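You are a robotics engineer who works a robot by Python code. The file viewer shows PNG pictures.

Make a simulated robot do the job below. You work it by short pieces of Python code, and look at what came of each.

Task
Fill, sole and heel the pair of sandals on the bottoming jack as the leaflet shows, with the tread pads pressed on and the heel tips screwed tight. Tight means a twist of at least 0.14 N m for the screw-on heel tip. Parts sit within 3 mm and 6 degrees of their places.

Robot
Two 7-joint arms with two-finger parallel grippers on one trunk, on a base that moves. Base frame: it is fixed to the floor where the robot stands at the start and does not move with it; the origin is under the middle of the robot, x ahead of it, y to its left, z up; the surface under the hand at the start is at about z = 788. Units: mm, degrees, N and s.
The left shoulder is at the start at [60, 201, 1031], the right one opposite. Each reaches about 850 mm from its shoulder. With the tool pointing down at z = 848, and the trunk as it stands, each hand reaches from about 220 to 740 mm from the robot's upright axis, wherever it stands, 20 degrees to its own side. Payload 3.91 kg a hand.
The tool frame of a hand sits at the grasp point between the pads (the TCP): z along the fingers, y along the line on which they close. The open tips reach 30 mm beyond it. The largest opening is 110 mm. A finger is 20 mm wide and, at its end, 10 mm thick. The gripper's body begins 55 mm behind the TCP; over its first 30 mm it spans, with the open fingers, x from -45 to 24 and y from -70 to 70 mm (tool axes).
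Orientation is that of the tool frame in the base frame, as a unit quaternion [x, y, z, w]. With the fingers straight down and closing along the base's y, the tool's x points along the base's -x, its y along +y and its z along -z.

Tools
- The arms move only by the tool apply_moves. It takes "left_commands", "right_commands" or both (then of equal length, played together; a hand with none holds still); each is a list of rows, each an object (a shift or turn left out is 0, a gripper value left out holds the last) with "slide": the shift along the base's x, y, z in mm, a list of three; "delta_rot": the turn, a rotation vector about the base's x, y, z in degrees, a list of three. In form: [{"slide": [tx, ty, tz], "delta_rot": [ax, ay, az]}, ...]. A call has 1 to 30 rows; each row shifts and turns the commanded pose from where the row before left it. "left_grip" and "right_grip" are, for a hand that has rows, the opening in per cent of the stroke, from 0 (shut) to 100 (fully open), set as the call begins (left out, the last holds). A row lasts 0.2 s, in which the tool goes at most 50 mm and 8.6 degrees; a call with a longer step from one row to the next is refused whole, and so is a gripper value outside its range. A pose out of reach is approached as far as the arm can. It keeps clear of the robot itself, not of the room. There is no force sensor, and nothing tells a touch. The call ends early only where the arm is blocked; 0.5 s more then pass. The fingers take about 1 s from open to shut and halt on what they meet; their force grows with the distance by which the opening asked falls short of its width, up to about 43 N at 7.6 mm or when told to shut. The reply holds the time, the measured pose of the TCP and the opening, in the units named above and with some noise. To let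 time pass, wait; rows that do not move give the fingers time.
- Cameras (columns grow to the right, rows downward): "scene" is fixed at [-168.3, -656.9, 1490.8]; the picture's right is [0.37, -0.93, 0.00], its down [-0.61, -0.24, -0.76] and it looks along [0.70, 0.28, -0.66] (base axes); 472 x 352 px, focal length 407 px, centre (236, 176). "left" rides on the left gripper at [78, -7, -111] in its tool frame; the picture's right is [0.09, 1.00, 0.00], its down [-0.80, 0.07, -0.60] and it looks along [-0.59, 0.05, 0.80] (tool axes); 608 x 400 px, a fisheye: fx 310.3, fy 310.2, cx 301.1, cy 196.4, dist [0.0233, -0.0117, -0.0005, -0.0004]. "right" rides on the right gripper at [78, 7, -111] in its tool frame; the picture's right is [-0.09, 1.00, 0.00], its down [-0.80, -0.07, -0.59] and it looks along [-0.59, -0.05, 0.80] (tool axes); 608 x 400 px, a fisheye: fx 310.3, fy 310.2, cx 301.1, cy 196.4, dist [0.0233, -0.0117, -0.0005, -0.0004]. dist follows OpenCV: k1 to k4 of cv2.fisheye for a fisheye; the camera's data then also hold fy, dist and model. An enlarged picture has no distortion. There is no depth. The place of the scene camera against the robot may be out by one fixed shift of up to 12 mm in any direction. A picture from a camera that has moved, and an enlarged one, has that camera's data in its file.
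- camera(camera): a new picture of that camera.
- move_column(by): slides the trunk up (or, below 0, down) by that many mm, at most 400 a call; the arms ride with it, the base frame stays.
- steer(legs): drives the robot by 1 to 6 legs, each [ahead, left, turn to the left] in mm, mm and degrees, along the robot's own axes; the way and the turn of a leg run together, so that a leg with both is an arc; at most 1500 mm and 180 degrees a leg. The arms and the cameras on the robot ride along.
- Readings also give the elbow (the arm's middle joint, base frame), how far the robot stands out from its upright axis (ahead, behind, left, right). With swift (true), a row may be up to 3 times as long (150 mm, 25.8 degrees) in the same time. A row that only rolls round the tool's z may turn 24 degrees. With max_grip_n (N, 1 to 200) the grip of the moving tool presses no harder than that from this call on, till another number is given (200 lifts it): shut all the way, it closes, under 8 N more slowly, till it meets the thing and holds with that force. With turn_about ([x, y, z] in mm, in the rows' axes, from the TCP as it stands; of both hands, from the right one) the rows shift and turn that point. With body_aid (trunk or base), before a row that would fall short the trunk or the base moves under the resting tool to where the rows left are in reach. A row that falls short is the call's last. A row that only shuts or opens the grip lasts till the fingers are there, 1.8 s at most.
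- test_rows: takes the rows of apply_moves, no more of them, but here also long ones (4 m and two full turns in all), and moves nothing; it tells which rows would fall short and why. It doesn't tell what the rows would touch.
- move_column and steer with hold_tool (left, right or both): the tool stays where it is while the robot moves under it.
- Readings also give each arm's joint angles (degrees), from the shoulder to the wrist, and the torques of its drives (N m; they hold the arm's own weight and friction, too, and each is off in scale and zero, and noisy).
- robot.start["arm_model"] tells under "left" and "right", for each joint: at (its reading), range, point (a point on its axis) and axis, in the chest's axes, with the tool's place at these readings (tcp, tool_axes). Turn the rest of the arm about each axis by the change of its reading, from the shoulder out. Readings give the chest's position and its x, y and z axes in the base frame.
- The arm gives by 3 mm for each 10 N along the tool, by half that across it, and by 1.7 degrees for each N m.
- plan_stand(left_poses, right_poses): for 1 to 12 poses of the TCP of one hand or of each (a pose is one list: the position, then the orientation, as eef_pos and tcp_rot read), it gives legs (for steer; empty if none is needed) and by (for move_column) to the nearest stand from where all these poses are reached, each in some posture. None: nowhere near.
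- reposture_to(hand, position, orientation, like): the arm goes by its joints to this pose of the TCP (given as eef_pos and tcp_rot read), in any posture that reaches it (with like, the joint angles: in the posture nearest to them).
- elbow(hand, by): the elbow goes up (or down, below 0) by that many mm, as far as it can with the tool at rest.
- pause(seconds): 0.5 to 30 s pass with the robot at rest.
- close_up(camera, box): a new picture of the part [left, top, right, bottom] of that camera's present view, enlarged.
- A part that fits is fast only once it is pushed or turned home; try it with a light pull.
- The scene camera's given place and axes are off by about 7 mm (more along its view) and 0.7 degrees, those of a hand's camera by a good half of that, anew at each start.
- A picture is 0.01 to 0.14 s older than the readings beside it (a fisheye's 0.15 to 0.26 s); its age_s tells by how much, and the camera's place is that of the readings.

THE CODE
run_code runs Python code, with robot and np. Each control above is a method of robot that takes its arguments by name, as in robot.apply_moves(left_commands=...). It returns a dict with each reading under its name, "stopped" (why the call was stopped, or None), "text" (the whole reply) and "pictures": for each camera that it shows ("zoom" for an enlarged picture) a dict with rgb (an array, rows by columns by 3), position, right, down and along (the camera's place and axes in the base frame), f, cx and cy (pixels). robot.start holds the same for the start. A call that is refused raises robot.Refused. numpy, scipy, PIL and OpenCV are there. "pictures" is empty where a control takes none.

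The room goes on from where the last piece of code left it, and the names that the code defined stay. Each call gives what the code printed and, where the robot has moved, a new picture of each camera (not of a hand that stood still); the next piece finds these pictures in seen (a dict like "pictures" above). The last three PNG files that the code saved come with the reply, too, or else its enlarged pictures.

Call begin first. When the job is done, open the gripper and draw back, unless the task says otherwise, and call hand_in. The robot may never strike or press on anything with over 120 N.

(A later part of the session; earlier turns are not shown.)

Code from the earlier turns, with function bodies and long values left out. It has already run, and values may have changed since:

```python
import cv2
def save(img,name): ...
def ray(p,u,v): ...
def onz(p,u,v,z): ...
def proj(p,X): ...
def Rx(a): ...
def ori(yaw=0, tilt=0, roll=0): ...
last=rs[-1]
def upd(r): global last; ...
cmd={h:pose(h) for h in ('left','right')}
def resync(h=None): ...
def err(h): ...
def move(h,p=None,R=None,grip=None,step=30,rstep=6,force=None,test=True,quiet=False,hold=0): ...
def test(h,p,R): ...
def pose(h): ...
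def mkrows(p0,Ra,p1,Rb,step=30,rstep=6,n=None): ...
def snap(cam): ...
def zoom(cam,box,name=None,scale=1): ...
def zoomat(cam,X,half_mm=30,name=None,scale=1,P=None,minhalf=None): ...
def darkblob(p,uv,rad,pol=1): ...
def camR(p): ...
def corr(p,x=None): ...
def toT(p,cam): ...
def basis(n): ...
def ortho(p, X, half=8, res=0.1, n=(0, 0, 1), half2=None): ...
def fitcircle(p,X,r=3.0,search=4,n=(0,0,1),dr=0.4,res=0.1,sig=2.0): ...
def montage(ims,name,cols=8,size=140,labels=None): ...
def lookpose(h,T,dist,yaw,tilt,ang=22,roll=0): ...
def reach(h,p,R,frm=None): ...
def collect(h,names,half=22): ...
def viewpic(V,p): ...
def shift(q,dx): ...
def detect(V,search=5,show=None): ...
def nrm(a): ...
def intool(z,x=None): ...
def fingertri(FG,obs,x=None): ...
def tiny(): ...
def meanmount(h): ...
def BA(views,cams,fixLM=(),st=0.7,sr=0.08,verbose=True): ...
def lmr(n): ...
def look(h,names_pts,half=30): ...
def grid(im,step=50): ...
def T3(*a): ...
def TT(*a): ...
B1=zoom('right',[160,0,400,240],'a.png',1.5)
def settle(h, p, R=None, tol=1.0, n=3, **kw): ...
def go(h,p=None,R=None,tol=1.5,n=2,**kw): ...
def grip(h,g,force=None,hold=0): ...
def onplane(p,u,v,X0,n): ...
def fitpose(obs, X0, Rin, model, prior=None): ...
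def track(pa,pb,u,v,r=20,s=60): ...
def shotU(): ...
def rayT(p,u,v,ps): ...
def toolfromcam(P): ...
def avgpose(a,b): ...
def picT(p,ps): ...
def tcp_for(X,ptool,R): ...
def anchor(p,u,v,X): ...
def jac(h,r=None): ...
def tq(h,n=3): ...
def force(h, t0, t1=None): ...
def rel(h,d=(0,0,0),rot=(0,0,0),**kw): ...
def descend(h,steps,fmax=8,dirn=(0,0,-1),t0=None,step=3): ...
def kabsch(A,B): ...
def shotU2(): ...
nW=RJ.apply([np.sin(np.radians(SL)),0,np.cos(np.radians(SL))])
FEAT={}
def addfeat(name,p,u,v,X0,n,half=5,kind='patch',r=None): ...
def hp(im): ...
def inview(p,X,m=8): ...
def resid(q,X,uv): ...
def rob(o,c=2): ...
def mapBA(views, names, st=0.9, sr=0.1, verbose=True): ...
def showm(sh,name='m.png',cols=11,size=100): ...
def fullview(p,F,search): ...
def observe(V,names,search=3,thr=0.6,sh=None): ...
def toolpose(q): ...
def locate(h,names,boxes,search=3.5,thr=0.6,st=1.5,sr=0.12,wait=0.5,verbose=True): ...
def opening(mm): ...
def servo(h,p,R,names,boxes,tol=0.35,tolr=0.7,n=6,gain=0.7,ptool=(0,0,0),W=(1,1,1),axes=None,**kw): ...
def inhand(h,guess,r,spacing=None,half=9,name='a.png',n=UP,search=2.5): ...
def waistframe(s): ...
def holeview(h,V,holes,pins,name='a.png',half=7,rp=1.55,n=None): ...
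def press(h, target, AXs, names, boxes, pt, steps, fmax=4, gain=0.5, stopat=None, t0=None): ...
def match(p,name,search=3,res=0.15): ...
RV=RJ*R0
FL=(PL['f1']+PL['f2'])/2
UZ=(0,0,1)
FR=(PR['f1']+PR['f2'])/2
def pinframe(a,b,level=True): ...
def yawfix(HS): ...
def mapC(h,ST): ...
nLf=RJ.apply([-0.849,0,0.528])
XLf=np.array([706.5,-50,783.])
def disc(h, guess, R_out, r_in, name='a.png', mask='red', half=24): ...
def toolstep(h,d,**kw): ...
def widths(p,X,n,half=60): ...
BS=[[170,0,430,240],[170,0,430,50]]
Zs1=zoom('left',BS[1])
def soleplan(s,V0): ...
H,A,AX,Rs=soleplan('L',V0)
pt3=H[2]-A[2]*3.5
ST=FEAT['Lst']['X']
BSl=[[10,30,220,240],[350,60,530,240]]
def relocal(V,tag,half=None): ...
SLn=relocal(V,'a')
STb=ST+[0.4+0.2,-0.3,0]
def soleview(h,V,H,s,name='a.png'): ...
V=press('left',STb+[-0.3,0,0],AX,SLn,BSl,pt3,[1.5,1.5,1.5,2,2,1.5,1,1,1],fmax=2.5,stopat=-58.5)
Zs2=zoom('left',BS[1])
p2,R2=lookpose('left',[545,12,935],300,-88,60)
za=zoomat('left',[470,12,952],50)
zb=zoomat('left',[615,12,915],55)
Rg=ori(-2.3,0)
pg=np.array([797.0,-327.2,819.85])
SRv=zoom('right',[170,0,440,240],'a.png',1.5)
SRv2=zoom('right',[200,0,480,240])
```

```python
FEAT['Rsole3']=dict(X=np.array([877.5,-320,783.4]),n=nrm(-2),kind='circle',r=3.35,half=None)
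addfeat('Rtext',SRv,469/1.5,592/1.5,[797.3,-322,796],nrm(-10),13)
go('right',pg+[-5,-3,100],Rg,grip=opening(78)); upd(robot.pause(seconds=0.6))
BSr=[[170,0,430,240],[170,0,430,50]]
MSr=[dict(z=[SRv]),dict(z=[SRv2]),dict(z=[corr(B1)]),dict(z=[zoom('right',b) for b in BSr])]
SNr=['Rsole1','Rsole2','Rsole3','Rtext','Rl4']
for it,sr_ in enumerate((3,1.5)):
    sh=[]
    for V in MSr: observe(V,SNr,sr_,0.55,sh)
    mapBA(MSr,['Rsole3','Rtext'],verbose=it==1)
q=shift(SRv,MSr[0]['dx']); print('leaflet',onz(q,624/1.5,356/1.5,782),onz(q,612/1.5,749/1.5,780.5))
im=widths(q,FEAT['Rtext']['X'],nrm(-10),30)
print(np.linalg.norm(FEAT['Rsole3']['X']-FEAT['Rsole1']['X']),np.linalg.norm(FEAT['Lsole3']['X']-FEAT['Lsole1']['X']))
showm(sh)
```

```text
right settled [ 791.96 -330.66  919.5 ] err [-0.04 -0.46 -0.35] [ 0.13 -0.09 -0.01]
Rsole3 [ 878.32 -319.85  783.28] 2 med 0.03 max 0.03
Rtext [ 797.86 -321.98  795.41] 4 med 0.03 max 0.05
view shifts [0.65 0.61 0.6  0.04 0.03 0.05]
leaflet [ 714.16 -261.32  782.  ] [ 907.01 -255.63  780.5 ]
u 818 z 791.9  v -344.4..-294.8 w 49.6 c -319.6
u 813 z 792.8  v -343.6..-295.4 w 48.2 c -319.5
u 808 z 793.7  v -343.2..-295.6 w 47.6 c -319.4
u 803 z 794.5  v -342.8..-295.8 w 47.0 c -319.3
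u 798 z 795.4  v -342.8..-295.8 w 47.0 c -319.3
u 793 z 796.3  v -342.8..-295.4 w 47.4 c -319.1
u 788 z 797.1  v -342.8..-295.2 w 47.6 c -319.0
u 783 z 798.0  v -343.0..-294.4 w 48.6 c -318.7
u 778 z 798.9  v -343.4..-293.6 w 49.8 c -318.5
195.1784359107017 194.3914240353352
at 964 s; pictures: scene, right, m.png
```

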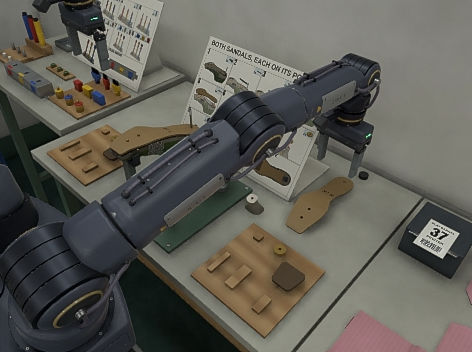

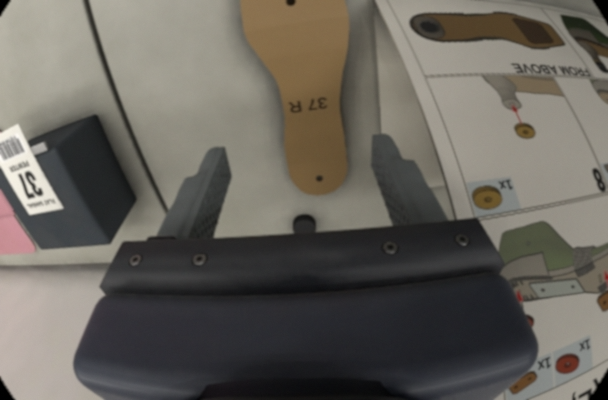

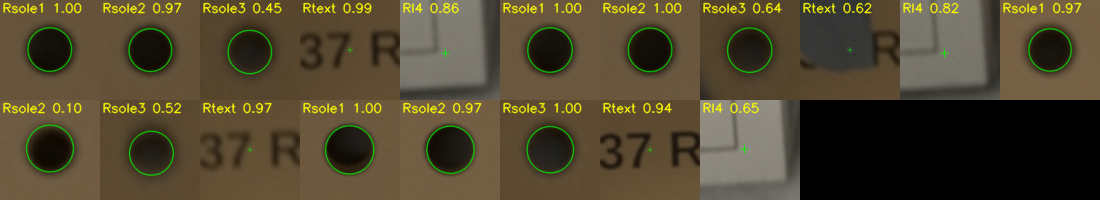

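```python
pg=np.array([797.6,-327.0,819.3]); Rg=ori(-2.0,0); SNr=['Rsole1','Rsole2','Rsole3','Rtext']
V=servo('right',pg+[-3,-1,98],Rg,SNr,BSr,tol=1.2)
rel('right',(2,0,-45),step=8); V=servo('right',pg+[0,-0.5,53],Rg,SNr,BSr,tol=1.2,W=(0.6,1,0.4))
t0=np.array(last['right_joint torques'])
rel('right',(0,0,-35),step=8); V=servo('right',pg+[0,0,18],Rg,SNr,BSr,tol=1.0,W=(0.6,1,0.4)); print(force('right',t0))
rel('right',(0,0,-17),step=5); V=servo('right',pg,Rg,SNr,BSr,tol=0.6,W=(0.5,0.6,0.9)); print(force('right',t0),V['e'])
assert V['ok']
grip('right',opening(70)); grip('right',opening(63)); grip('right',opening(57)); grip('right',0,force=25,hold=2)
# the sole has moved: locate it in the hand with a wide prior
for n in SNr: FEAT[n]['X']=FEAT[n]['X']+[0,-7.7,0]
V0=locate('right',SNr,BSr,search=5,sr=1.5,st=3); showm(V0['sh'])
V0b=V0
rel('right',(-3,-2,20),step=4)
upd(robot.pause(seconds=1.0)); Zs1=zoom('right',BSr[1])
save(np.hstack([V0['z'][1]['rgb'],Zs1['rgb']]),'a.png')
```

```text
servo 0 e [ 2.37  1.44 -2.48] er [-0.16  0.03  0.4 ] n 4 res 0.1
  servo 1 e [-0.06  0.72 -0.66] er [-0.16 -0.03  0.39] n 4 res 0.1
  servo 0 e [ 0.34  3.29 -0.26] er [-0.04  0.    0.39] n 4 res 0.05
  servo 1 e [0.17 0.42 0.67] er [-0.16 -0.05  0.4 ] n 4 res 0.07
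  servo 0 e [-0.66  1.72  1.44] er [-0.13  0.03  0.4 ] n 3 res 0.06
  servo 1 e [-0.56  0.22 -0.17] er [-0.01  0.03  0.38] n 3 res 0.05
[0.01 0.02 0.1 ]
  servo 0 e [ 0.59 -0.9  -0.86] er [-0.04 -0.03  0.38] n 2 res 0.04
  servo 1 e [-0.02 -0.2  -0.04] er [-0.07  0.07  0.39] n 2 res 0.02
[-0.04  0.08  0.1 ] {'Rsole2': 0.02, 'Rtext': 0.02}
right grip -> 71.6 None err [ 1.67 -1.83 -1.33] [ 0.09  0.13 -0.01]
right grip -> 62.7 None err [ 1.37 -1.63 -1.23] [-0.23 -0.04 -0.01]
right grip -> 56.9 None err [ 0.14 -1.27 -0.03] [-0.25  0.07 -0.01]
right grip -> 49.0 None err [ 0.51 -0.58 -0.93] [-0.38  0.17 -0.01]
  loc [ 797.91 -327.72  818.81] dx [ 1.01 -0.32 -1.35 -0.07  0.    0.83] sd [2.08 2.29 1.32] {'Rsole2': 0.0, 'Rtext': 0.0}
at 981 s; pictures: scene, right, m.png, a.png
```

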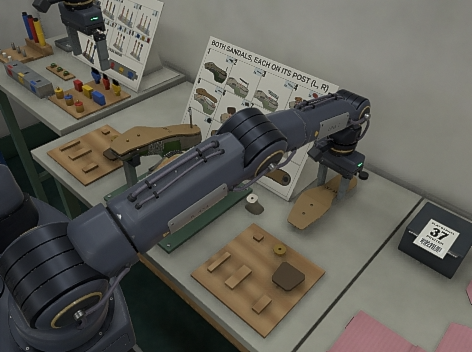

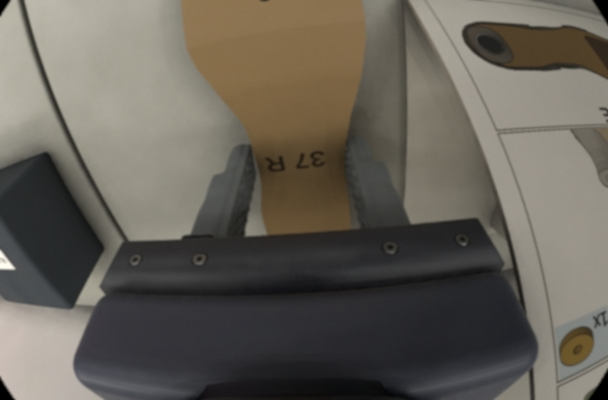

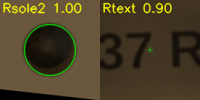

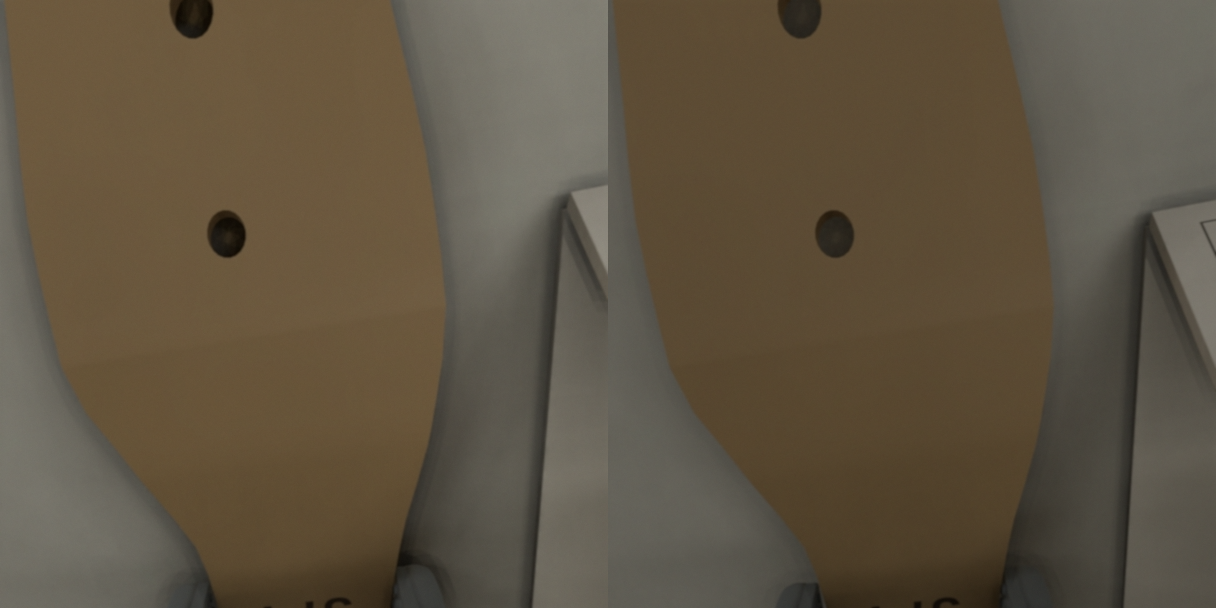

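```python
FEAT['Rsole3']['X']=FEAT['Rsole3']['X']-[0.5,0,0]
H,A,AX,Rs=soleplan('R',V0)
z=intool(zoom('right',[130,0,430,20]))
for i in (0,1):
    c=fitcircle(z,H[i],3.35,2,A[2],dr=0.15); print(H[i],c['X']-H[i],c['r'],c['q'])
pt3=H[2]-A[2]*3.5; pt1=H[0]-A[2]*3.5; pt2=H[1]-A[2]*3.5
rel('right',(-10,-10,100),step=12); move('right',[670,-330,1060],step=20)
ST=FEAT['Rst']['X']; hv=tcp_for(ST+[0,0,12],pt3,Rs); print(hv)
p2,R2=lookpose('left',ST,330,-100,44); print(p2,reach('left',p2,R2))
go('left',p2+[0,60,40],R2); go('left',p2,R2)
go('right',hv+[0,0,35],Rs,step=20,rstep=3); go('right',hv,Rs,step=10,tol=1.0); upd(robot.pause(seconds=0.8))
Or=zoomat('left',ST+[0,0,-10],35,'a.png',1.5)
Sc=zoomat('scene',ST+[0,0,-10],45,'b.png',2)
```

```text
holes in the sole frame [array([0., 0., 0.]), array([30.07,  0.05, -0.  ]), array([187.04,  -0.  , -53.99])]
pins [29.92 -0.08  0.26] [187.88  -0.    -3.58]
[114.    -8.54  23.31] [0.05 0.11 0.01] 3.451627257080364 1.0
[84.7  -6.89 16.76] [-0.    0.03 -0.  ] 3.439777663353002 1.0
right at [ 670.74 -331.51 1059.  ] err [ 0.74 -1.51 -1.  ] [-0.38  0.17 -0.01] w 49.0
[ 577.33 -116.29 1024.19]
[ 683.89   48.12 1065.43] (True, 'every row is in reach')
left settled [ 683.56  107.39 1106.6 ] err [-0.34 -0.74  1.17] [ 0.19 -0.01  0.11]
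left settled [ 682.87   48.7  1064.9 ] err [-1.02  0.57 -0.53] [ 0.19 -0.01  0.11]
right settled [ 576.59 -116.47 1059.  ] err [-0.74 -0.18 -0.19] [ 0.07 -0.2  -0.19]
right settled [ 577.17 -117.09 1023.8 ] err [-0.16 -0.8  -0.39] [ 0.18 -0.07 -0.09]
at 997 s; pictures: scene, right, left, a.png, b.png
```

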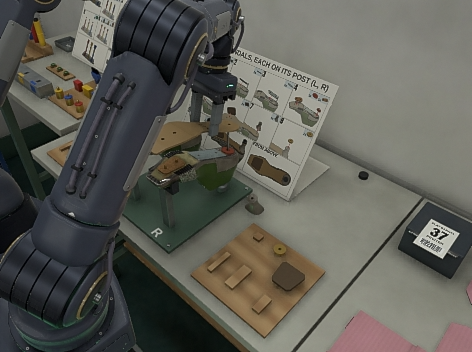

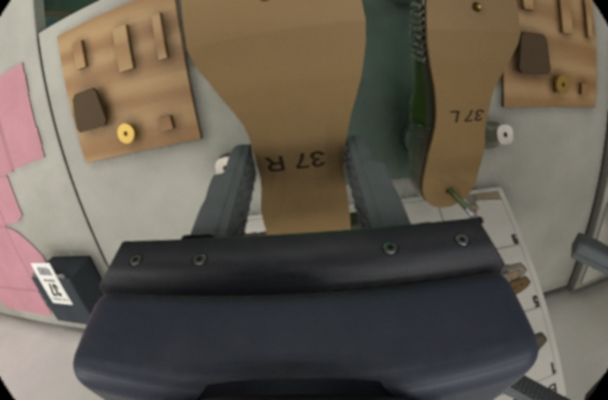

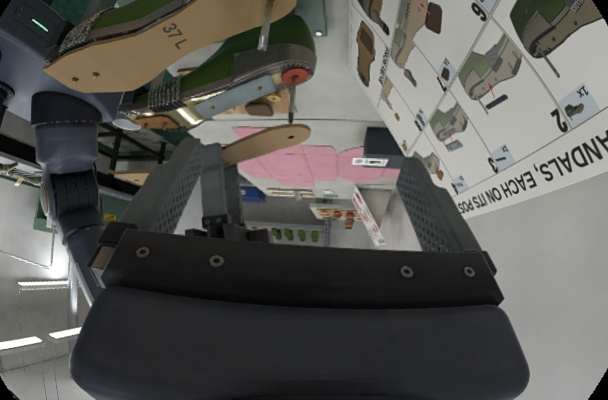

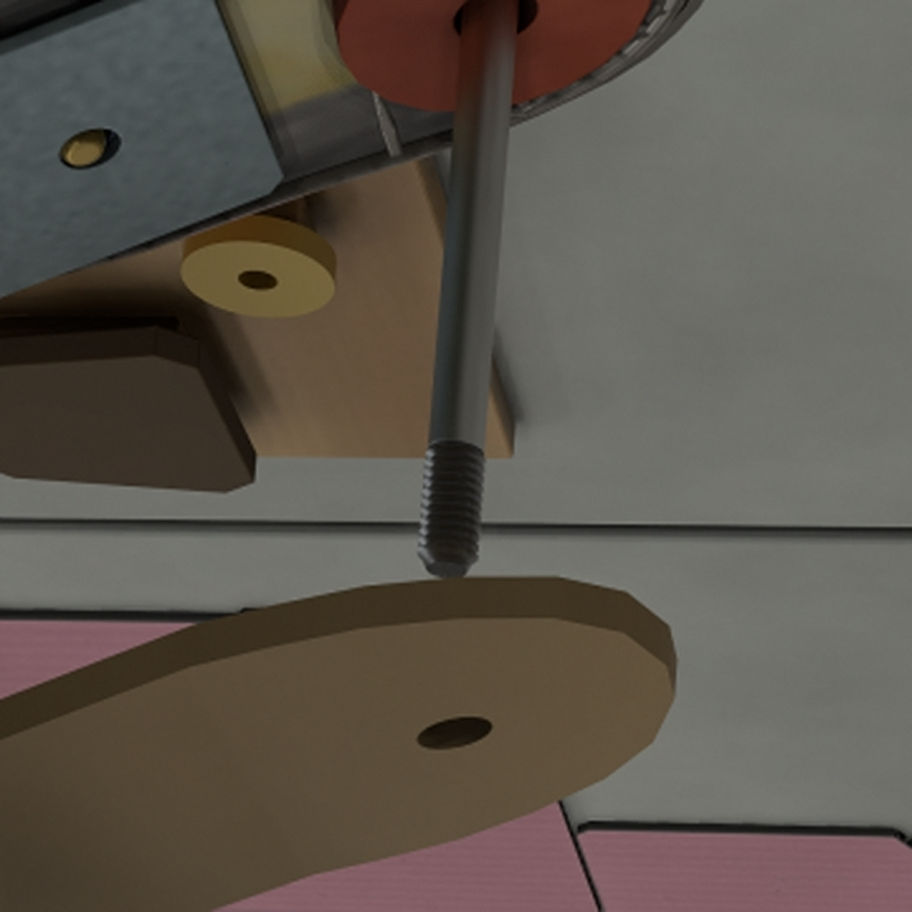

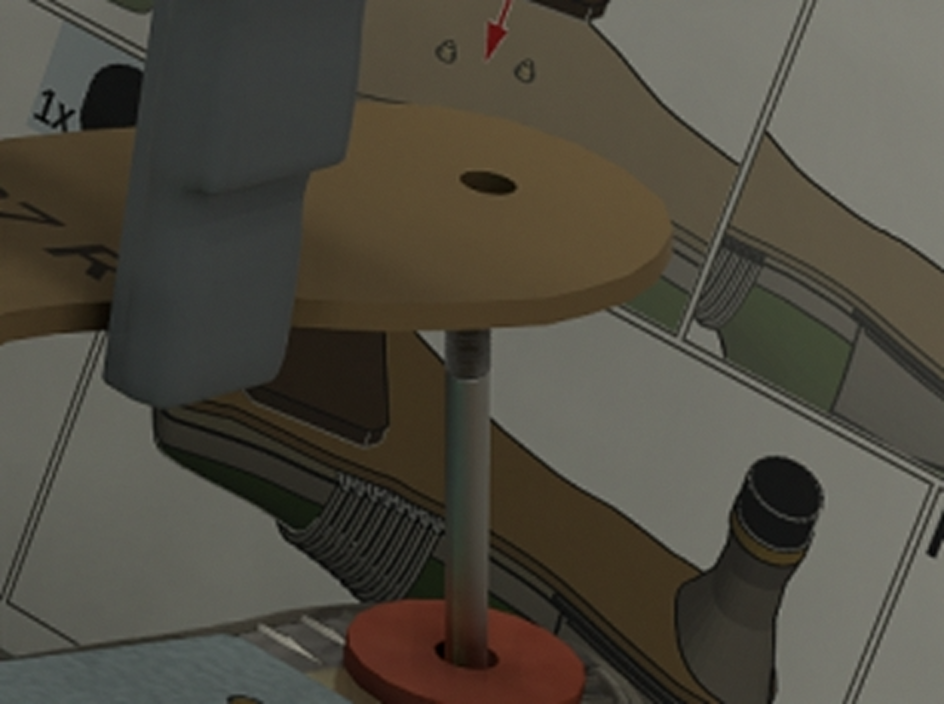

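```python
def axisoff(views,X):
    # views: (picture,scale,axis pt a,axis pt b,point). Returns the horizontal offset of the point from the axis
    Am=[];b=[]
    for p,s_,a,c,t in views:
        o,d1=ray(p,a[0]/s_,a[1]/s_); _,d2=ray(p,c[0]/s_,c[1]/s_); _,d3=ray(p,t[0]/s_,t[1]/s_)
        n=np.cross(d1,d2); n/=np.linalg.norm(n); Am.append(n[:2]); b.append((d3@n)*np.linalg.norm(X-o)); print('  n',n,'off %.2f'%b[-1])
    return np.linalg.lstsq(np.array(Am),np.array(b),rcond=None)[0]
off=axisoff([(Or,1.5,(488,20),(457,443),(454.5,732.5)),(Sc,2,(467,660),(467.5,378),(488.5,182))],ST+[0,0,15]); print(off)
P=snap('right')
BSr2=[[50,20,230,200],[400,40,590,240]]
V=locate('right',['Ryel','Lheel','Lyel','Ll4','Ll3','Rheel'],BSr2); showm(V['sh'])
est=V['tool'][0]+V['tool'][1].apply(H[2])-ST; print('h3 by hand camera',est)
save(np.hstack([z['rgb'] for z in V['z']]),'a.png')
```

```text
n [-0.99  0.16  0.01] off -1.79
  n [ 0.71 -0.7   0.  ] off 2.58
[ 1.46 -2.19]
  loc [ 578.45 -118.58 1025.05] dx [ 0.51 -1.41  2.74  0.14  0.14 -0.26] sd [0.85 0.65 0.61] {'Lyel': 0.04, 'Ll4': 0.04}
h3 by hand camera [ 1.15 -2.56 16.4 ]
at 997 s; pictures: scene, m.png, a.png
```

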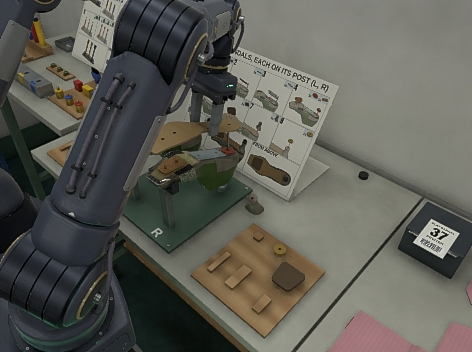

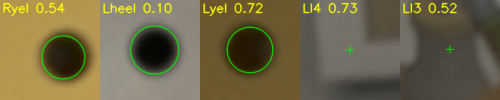

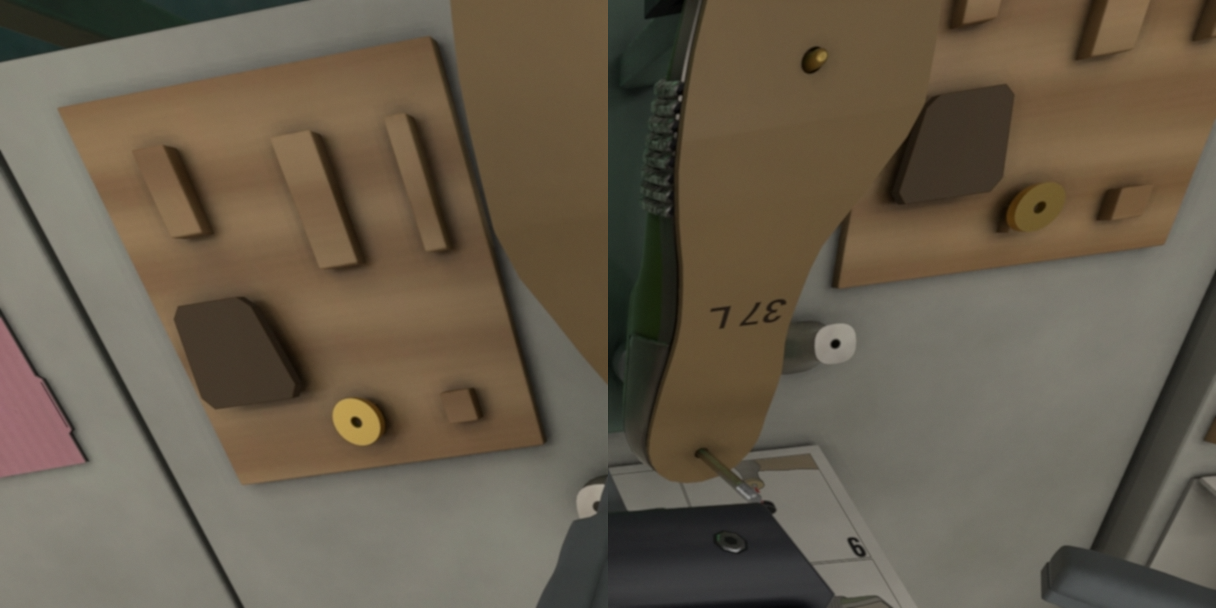

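```python
def fresh(zs,pts,tag):
    out=[]
    for k,(i,u,v,X0,n,hf) in enumerate(pts):
        if np.isscalar(X0): X0=[0,0,X0]
        addfeat(tag+str(k),zs[i],u,v,X0,n,hf); out.append(tag+str(k))
    return out
MwL=waistframe('L')[0]+nW*3.6
SRn=fresh(V['z'],[(0,358,421,800.5,UZ,17),(0,460,405,795.5,UZ,12),(0,225,395,803,UZ,12),(0,340,258,795.5,UZ,12),(0,435,243,795.5,UZ,10),(0,187,230,795.5,UZ,11),(0,536,436,787,UZ,10),
   (1,140,313,MwL,nW,14),(1,207,58,957,UZ,7),(1,227,343,821,nrm(15),14),(1,432,207,802,UZ,17),(1,200,460,XLf,nLf,12)],'b')
V=locate('right',SRn,BSr2)
est=V['tool'][0]+V['tool'][1].apply(H[2])-ST; STb=ST+np.append(est[:2]-off,0)+[0.2,0,0]; print(est,STb-ST)
V=servo('right',STb+[0,0,9],Rs,SRn,BSr2,ptool=pt3,axes=AX,W=(1,1,0.2),tol=0.6,tolr=0.5)
rel('right',(0,0,-5),step=3)
V=servo('right',STb+[0,0,4],Rs,SRn,BSr2,ptool=pt3,axes=AX,W=(1,1,0.4),tol=0.6,tolr=0.5)
print('h1',AX@(V['tool'][0]+V['tool'][1].apply(pt1)-FEAT['Rf1']['X']))
if V['ok']: V=press('right',STb,AX,SRn,BSr2,pt3,[1.5,1.5,1.5,1.5,1.5,1.5,1.5],fmax=1.5,stopat=-4.5)
Or=zoomat('left',ST+[0,0,-10],35); Sc=zoomat('scene',ST+[0,0,-10],45)
save(np.hstack([Or['rgb'][200:552],Sc['rgb']]),'a.png')
Zs2=zoom('right',BSr[1]); print(track(Zs1,Zs2,226,233,35,20))
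```

```text
loc [ 578.28 -117.3  1022.49] dx [-0.04 -0.09  0.03  0.01 -0.01 -0.  ] sd [0.1  0.08 0.04] {'b0': 0.02, 'b1': 0.12, 'b2': 0.16, 'b3': 0.01, 'b4': 0.08, 'b5': 0.01, 'b6': 0.01, 'b7': 0.02, 'b8': 0.03, 'b9': 0.02, 'b10': 0.04, 'b11': 0.04}
[ 1.12 -1.06 14.03] [-0.14  1.13  0.  ]
  servo 0 e [-1.2   2.23 -1.54] er [0.05 0.19 0.01] n 12 res 0.14
  servo 1 e [-0.17  1.12 -0.63] er [0.04 0.17 0.01] n 12 res 0.66
  servo 2 e [-0.35 -0.34  0.06] er [0.04 0.18 0.01] n 12 res 1.04
  servo 0 e [ 0.   -0.32  0.51] er [0.04 0.19 0.02] n 11 res 0.16
h1 [ 0.55  1.55 53.27]
  step 1.5 at [-0.39 -0.73  1.7 ] F [-0.1  -0.09  0.18] n 11 res 0.18
  step 1.5 at [ 0.02  0.44 -0.15] F [-0.07 -0.04  0.05] n 11 res 0.19
  step 1.5 at [-0.39 -0.64 -0.98] F [-0.01 -0.07  0.11] n 11 res 0.17
  step 1.5 at [ 0.05  0.49 -1.75] F [-0.05 -0.09  0.23] n 11 res 0.18
  step 1.5 at [-1.34  0.99 -3.9 ] F [ 0.11 -0.4   0.33] n 11 res 0.2
  step 1.5 at [ 0.11  0.52 -5.75] F [-0.79 -0.18  0.09] n 11 res 0.2
(array([ 0.72, -0.83]), 0.9889159798622131)
at 1008 s; pictures: scene, right, a.png
```

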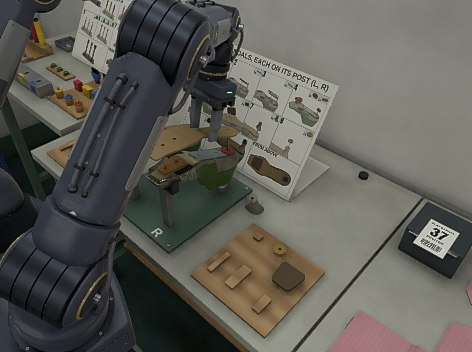

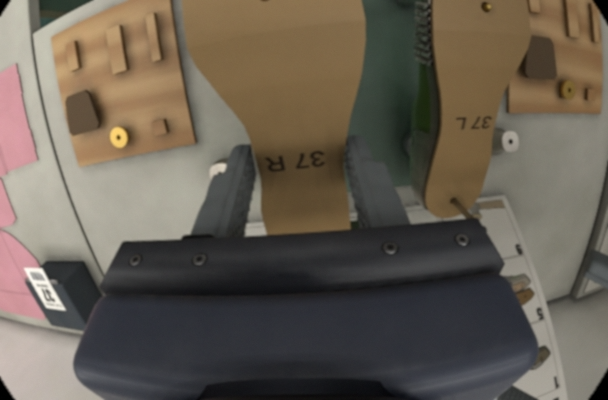

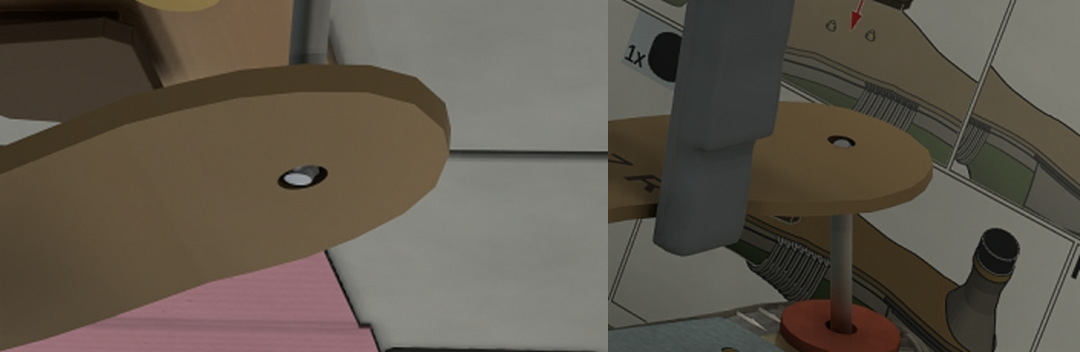

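```python
V=press('right',STb,AX,SRn,BSr2,pt3,[4,6,6,6,6,6,5,3],fmax=2.5,stopat=-47.5)
def soleview(h,V,H,s,name='a.png',bias=(0,0,0)):
    z=zoom(h,[190,0,440,30] if h=='left' else [130,0,430,20]); q=shift(z,V['dx']); im=np.clip((z['rgb']/255.)**0.7*255,0,255).astype(np.uint8); ims=[]
    for X,n in zip(H[:2],('f1','f2')):
        for t in np.linspace(0,2*np.pi,12,endpoint=False):
            uv=proj(q,FEAT[s+n]['X']+bias+1.55*np.array([np.cos(t),np.sin(t),0])); cv2.circle(im,(int(uv[0]*16),int(uv[1]*16)),10,(0,255,0),-1,cv2.LINE_AA,4)
    for X in H[:2]:
        uv=proj(intool(z),X); ims.append(cv2.resize(cv2.getRectSubPix(im,(120,120),(float(uv[0]),float(uv[1]))),None,fx=3,fy=3,interpolation=cv2.INTER_CUBIC))
    save(np.hstack(ims),name)
    print('h1',AX@(V['tool'][0]+V['tool'][1].apply(pt1)-FEAT[s+'f1']['X']-bias),'h2',AX@(V['tool'][0]+V['tool'][1].apply(pt2)-FEAT[s+'f2']['X']-bias))
bias=STb-ST+[-0.2,0,-2]
soleview('right',V,H,'R',bias=bias)
Zs2=zoom('right',BSr[1]); print(track(Zs1,Zs2,226,233,35,20))
```

```text
step 4 at [ 0.21 -0.13 -9.63] F [-0.42  0.39  0.27] n 11 res 0.21
  step 6 at [  0.01  -0.43 -14.92] F [ 0.81  0.14 -0.29] n 11 res 0.25
  step 6 at [ -0.66   0.4  -21.28] F [ 1.13 -0.29 -0.25] n 11 res 0.26
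  step 6 at [  0.44  -0.26 -27.83] F [-0.03  0.42  0.28] n 10 res 0.29
  step 6 at [  0.23  -0.2  -33.48] F [ 0.84  0.18 -0.32] n 10 res 0.34
  step 6 at [  0.43  -0.38 -39.21] F [0.15 0.29 0.04] n 10 res 0.37
  step 5 at [  0.56  -0.17 -43.65] F [-0.62  0.37  0.67] n 10 res 0.39
  step 3 at [  0.39   0.39 -47.9 ] F [ 1.28 -0.27 -0.29] n 10 res 0.44
h1 [ 1.8  -0.86  5.77] h2 [ 1.95 -0.51  5.31]
(array([ 1.1 , -0.69]), 0.8969670534133911)
at 1019 s; pictures: scene, right, a.png
```

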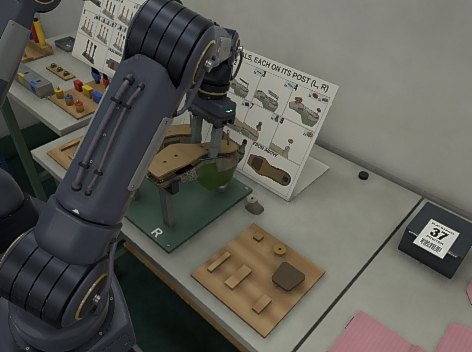

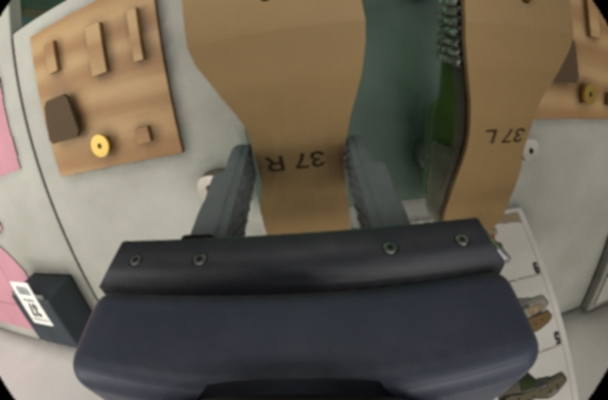

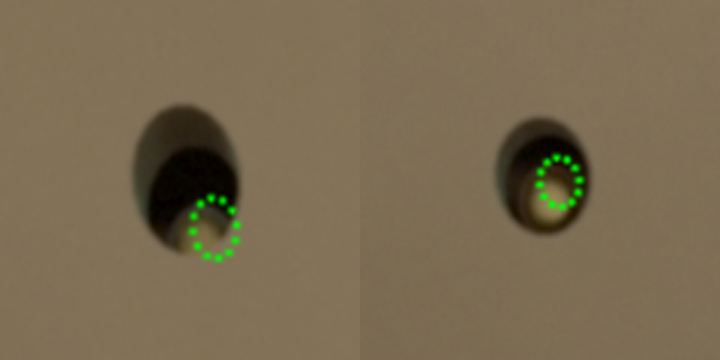

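```python
bias=bias+[0.9,-0.85,0]
V=press('right',STb+[-0.3,0,0],AX,SRn,BSr2,pt3,[1.5,1.5,1.5,1.5,1.5,2,1.5,1,1,1],fmax=2.5,stopat=-61)
soleview('right',V,H,'R',bias=bias)
Zs2=zoom('right',BSr[1]); print(track(Zs1,Zs2,226,233,35,20))
Sc=zoomat('scene',ST+[-95,0,-20],110,'b.png',2)
```

```text
step 1.5 at [  0.77   0.14 -49.77] F [-0.41  0.42  0.04] n 10 res 0.54
  step 1.5 at [ -0.36  -0.27 -50.55] F [-0.49  0.37  0.5 ] n 10 res 0.56
  step 1.5 at [ -0.44  -0.19 -52.18] F [-0.41  0.4   0.24] n 10 res 0.64
  step 1.5 at [ -0.81   0.17 -53.  ] F [-0.36  0.41  0.3 ] n 10 res 0.69
  step 1.5 at [  0.12  -0.15 -55.58] F [-0.4   0.38  0.24] n 9 res 0.42
  step 2 at [  0.64   0.32 -57.49] F [-0.28  0.4   0.27] n 9 res 0.49
  step 1.5 at [  0.7   -0.01 -57.52] F [ 1.78 -0.01  4.21] n 9 res 0.49
h1 [ 0.87 -0.62 -4.08] h2 [ 1.02 -0.21 -4.5 ]
(array([ 1.05, -1.63]), 0.6495888233184814)
at 1027 s; pictures: scene, right, a.png, b.png
```

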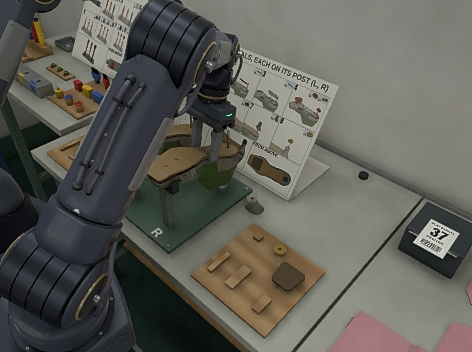

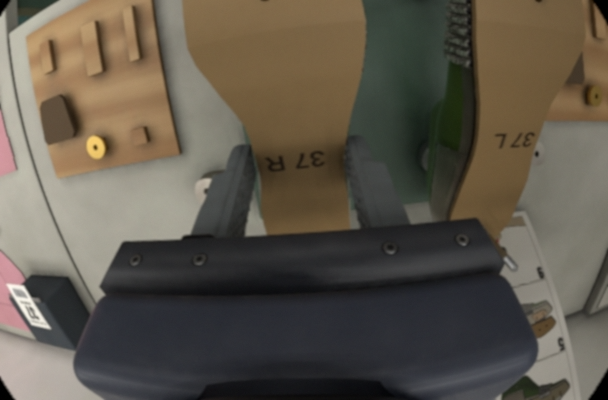

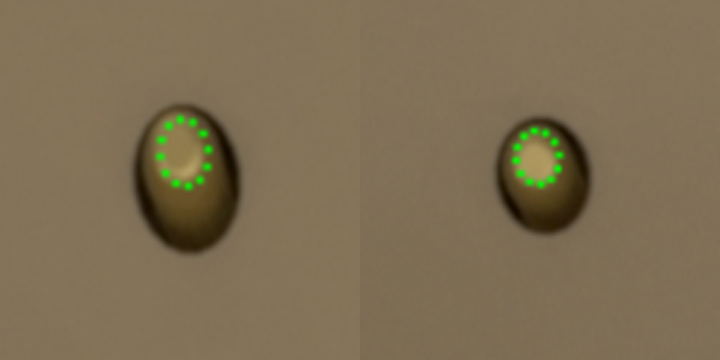

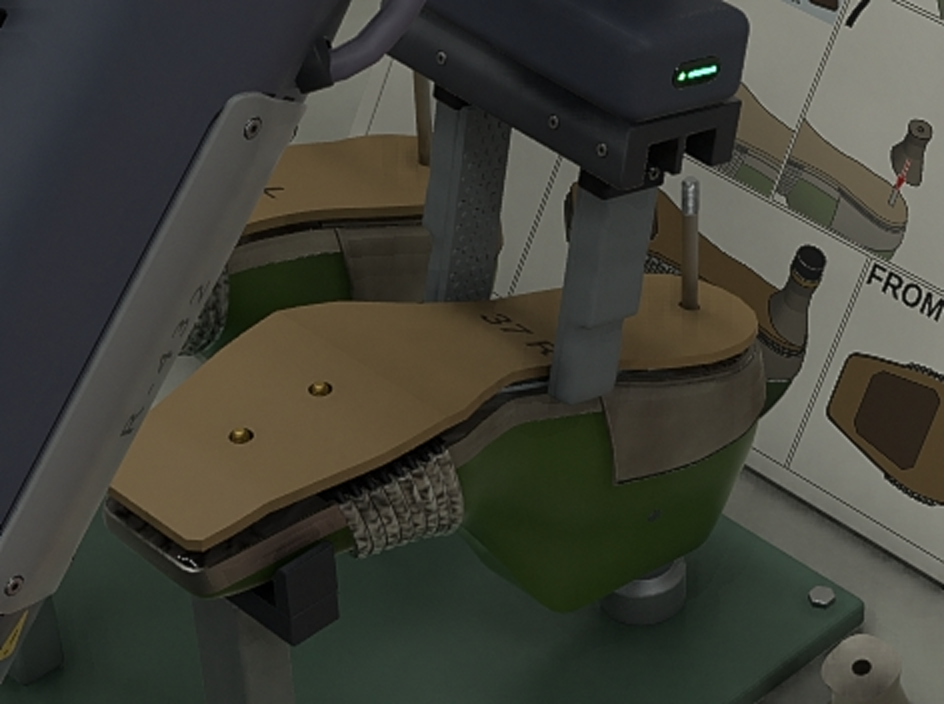

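```python
rel('right',(0,0,0.8))
grip('right',opening(64),hold=3)
rel('right',(0,0,50),step=8); rel('right',(0,0,50),step=15)
zl=zoomat('left',ST+[-70,0,-30],110)
go('left',cmd['left'][0]+[-40,120,20],cmd['left'][1]); go('left',[500,200,1040],RV,grip=opening(76))
def mapB(h,Fc,s):
    go(h,Fc+[0,0,80],RV,grip=100); go(h,Fc+[0,0,45],RV,step=15); upd(robot.pause(seconds=0.6))
    MB=[dict(z=[zoom(h,[180,0,420,220]),zoomat(h,FEAT[s+'f1']['X'],12),zoomat(h,FEAT[s+'f2']['X'],12)])]
    for d in [(0,35,55),(0,-35,55),(35,0,60)]:
        go(h,Fc+d,RV,step=20); upd(robot.pause(seconds=0.6))
        MB.append(dict(z=[zoom(h,[140,0,460,200]),zoomat(h,FEAT[s+'f1']['X'],12),zoomat(h,FEAT[s+'f2']['X'],12)]))
    return MB
MB2r=mapB('right',FR,'R')
go('right',[500,-400,1040],RV,grip=opening(76))
MB2l=mapB('left',FL,'L')
go('left',[500,190,1040],RV,grip=opening(76))
save(np.hstack([MB2r[0]['z'][0]['rgb'],MB2l[0]['z'][0]['rgb']]),'a.png')
save(np.hstack([z['rgb'][204:404,204:404] for z in MB2r[0]['z'][1:]+MB2l[0]['z'][1:]]),'b.png')
save(zl['rgb'][::-1,::-1],'c.png')
```

```text
right grip -> 64.1 None err [ 0.92 -1.25 -0.57] [0.2  0.06 0.36]
left settled [ 643.5   167.56 1086.1 ] err [-0.39 -0.56  0.67] [-0.02  0.21  0.26]
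left settled [ 501.26  200.12 1041.3 ] err [1.26 0.12 1.3 ] [ 0.16 -0.2  -0.02]
right settled [ 476.02 -122.55 1040.9 ] err [ 0.86 -0.84  0.47] [0.11 0.02 0.21]
right settled [ 476.09 -122.2  1006.5 ] err [ 0.93 -0.49  1.07] [ 0.22  0.05 -0.27]
right settled [ 475.24  -85.77 1015.1 ] err [ 0.09  0.94 -0.33] [ 0.22  0.05 -0.27]
right settled [ 474.93 -156.64 1016.2 ] err [-0.23  0.07  0.77] [-0.18 -0.27 -0.38]
right settled [ 510.43 -122.32 1020.5 ] err [ 0.27 -0.61  0.07] [0.09 0.14 0.09]
right settled [ 498.68 -400.59 1038.9 ] err [-1.32 -0.59 -1.1 ] [-0.05  0.22 -0.13]
left settled [ 471.28    7.56 1040.8 ] err [ 0.07 -1.45  0.11] [-0.02  0.11 -0.02]
left settled [ 470.69    7.42 1006.  ] err [-0.52 -1.58  0.31] [-0.02  0.11 -0.02]
left settled [ 472.14   44.04 1015.3 ] err [ 0.94  0.04 -0.39] [-0.02  0.11 -0.02]
left settled [ 471.88  -27.23 1015.9 ] err [ 0.68 -1.24  0.21] [-0.02  0.11 -0.02]
left settled [ 506.12    9.37 1020.6 ] err [-0.09  0.37 -0.09] [-0.22 -0.05 -0.02]
left settled [ 498.8   190.34 1039.8 ] err [-1.2   0.34 -0.2 ] [ 0.02 -0.11 -0.25]
at 1069 s; pictures: scene, right, left, a.png, b.png, c.png
```

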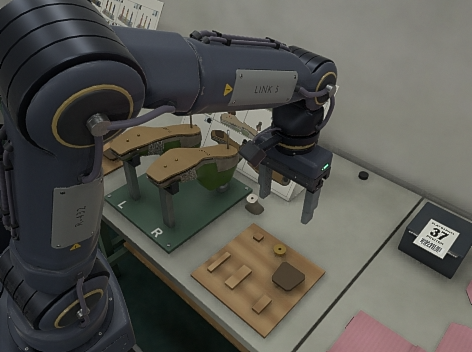

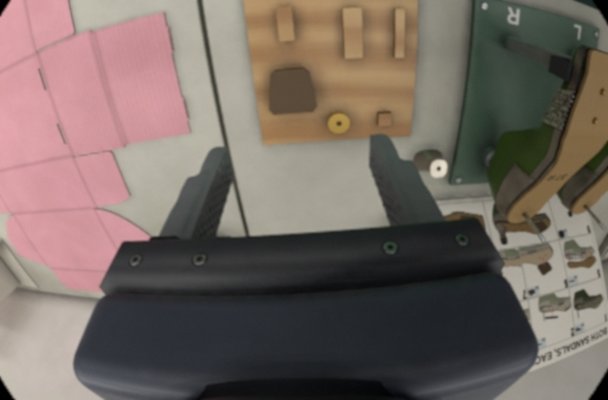

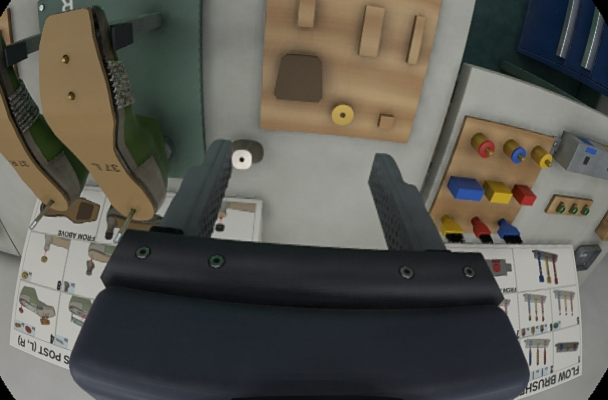

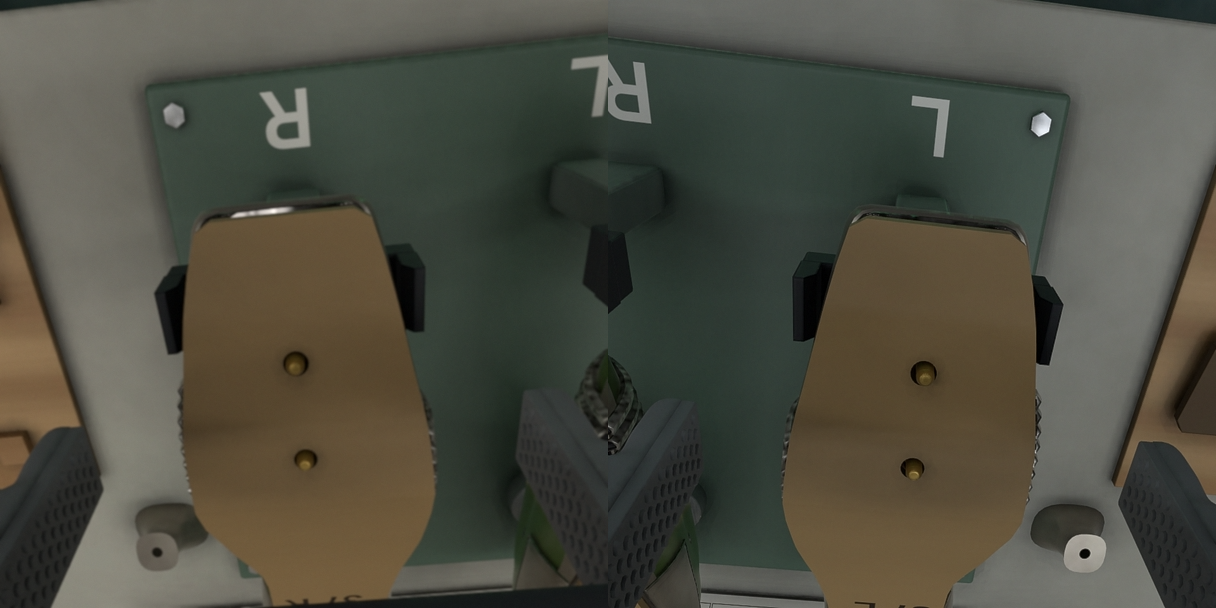

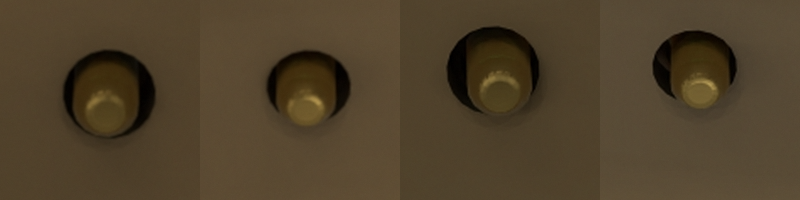

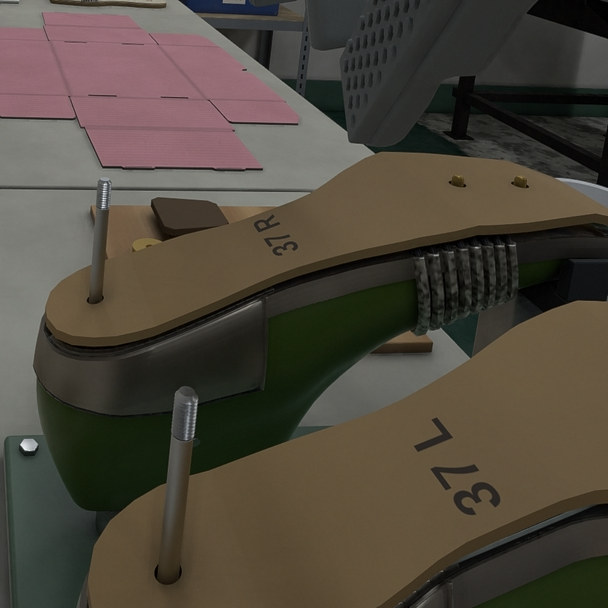

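```python
zr=MB2r[0]['z']; zl_=MB2l[0]['z']
PRn=fresh(zr,[(0,203,228,949,UZ,5),(0,366,215,949,UZ,5),(0,168,353,940,UZ,4),(0,424,331,940,UZ,4),(0,287,118,790,UZ,16),(0,165,105,791,UZ,12),(0,158,292,940,UZ,4),(0,424,268,940,UZ,4)],'pr')
PLn=fresh(zl_,[(0,249,225,949,UZ,5),(0,412,243,949,UZ,5),(0,187,339,940,UZ,4),(0,441,363,940,UZ,4),(0,322,127,790,UZ,16),(0,443,112,791,UZ,12),(0,187,276,940,UZ,4),(0,453,305,940,UZ,4)],'pl')
addfeat('Rf1',zr[1],309,318,FEAT['Rf1']['X'],UZ,2.2); addfeat('Rf2',zr[2],310,316,FEAT['Rf2']['X'],UZ,2.2)
addfeat('Lf1',zl_[1],304,297,FEAT['Lf1']['X'],UZ,2.2); addfeat('Lf2',zl_[2],304,298,FEAT['Lf2']['X'],UZ,2.2)
for MBx,ns in ((MB2r,PRn+['Rf1','Rf2']),(MB2l,PLn+['Lf1','Lf2'])):
    for it,sr_ in enumerate((3.5,2,1.5)):
        for V in MBx: observe(V,ns,sr_,0.55)
        mapBA(MBx,ns,verbose=it==2)
PV={}
for h,c in (('left',np.array([507,186.,803])),('right',np.array([527,-408.,801.5]))):
    vs=[]
    for d in [(0,0,110),(40,0,90),(-30,0,80)]:
        go(h,c+d,RV); upd(robot.pause(seconds=0.6)); vs.append(dict(z=[zoomat(h,c+[10,20,0],70)]))
    PV[h]=vs
save(np.hstack([PV['left'][0]['z'][0]['rgb'],PV['right'][0]['z'][0]['rgb']]),'a.png')
```

```text
pr0 [ 428.5  -143.27  943.63] 3 med 0.03 max 0.19
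pr1 [ 426.59 -101.67  951.36] 3 med 0.26 max 1.42
pr2 [ 461.96 -159.17  941.27] 3 med 0.07 max 0.10
pr3 [460.   -84.54 941.44] 3 med 0.04 max 0.37
pr4 [ 415.84 -123.11  793.69] 4 med 0.02 max 0.05
pr5 [ 408.07 -174.69  794.8 ] 4 med 0.02 max 0.03
pr6 [ 444.88 -158.95  940.04] 4 med 0.06 max 0.55
pr7 [442.7  -85.29 940.87] 4 med 0.02 max 0.03
Rf1 [ 461.37 -121.84  960.48] 4 med 0.03 max 0.05
Rf2 [ 491.1  -120.76  961.25] 3 med 0.03 max 0.06
view shifts [0.92 0.45 0.02 0.05 0.05 0.09]
pl0 [424.25 -14.12 943.33] 2 med 0.01 max 0.01
pl1 [421.83  27.41 949.13] 1 med 0.00 max 0.00
pl2 [457.55 -29.64 940.37] 3 med 0.06 max 0.08
pl3 [454.85  45.03 940.96] 3 med 0.04 max 0.07
pl4 [411.63   6.4  792.  ] 4 med 0.01 max 0.03
pl5 [399.2   57.23 793.38] 4 med 0.01 max 0.02
pl6 [440.02 -30.06 940.23] 4 med 0.05 max 0.06
pl7 [438.52  44.59 938.75] 3 med 0.06 max 0.76
Lf1 [456.6    8.02 960.16] 4 med 0.05 max 0.11
Lf2 [486.62   8.87 960.79] 3 med 0.01 max 0.01
view shifts [0.69 0.27 0.83 0.03 0.05 0.08]
left settled [506.94 186.34 912.6 ] err [-0.06  0.34 -0.4 ] [0.11 0.02 0.32]
left settled [545.8  185.48 892.9 ] err [-1.2  -0.52 -0.1 ] [-0.34 -0.07 -0.13]
left settled [477.74 187.39 881.6 ] err [ 0.74  1.39 -1.4 ] [0.09 0.14 0.21]
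right settled [ 527.72 -407.55  912.4 ] err [0.72 0.45 0.9 ] [ 0.2   0.16 -0.02]
right settled [ 566.37 -408.93  891.3 ] err [-0.63 -0.93 -0.2 ] [ 0.2   0.16 -0.02]
right settled [ 496.76 -407.22  881.1 ] err [-0.24  0.78 -0.4 ] [-0.31 -0.18 -0.13]
at 1084 s; pictures: scene, right, left, a.png
```

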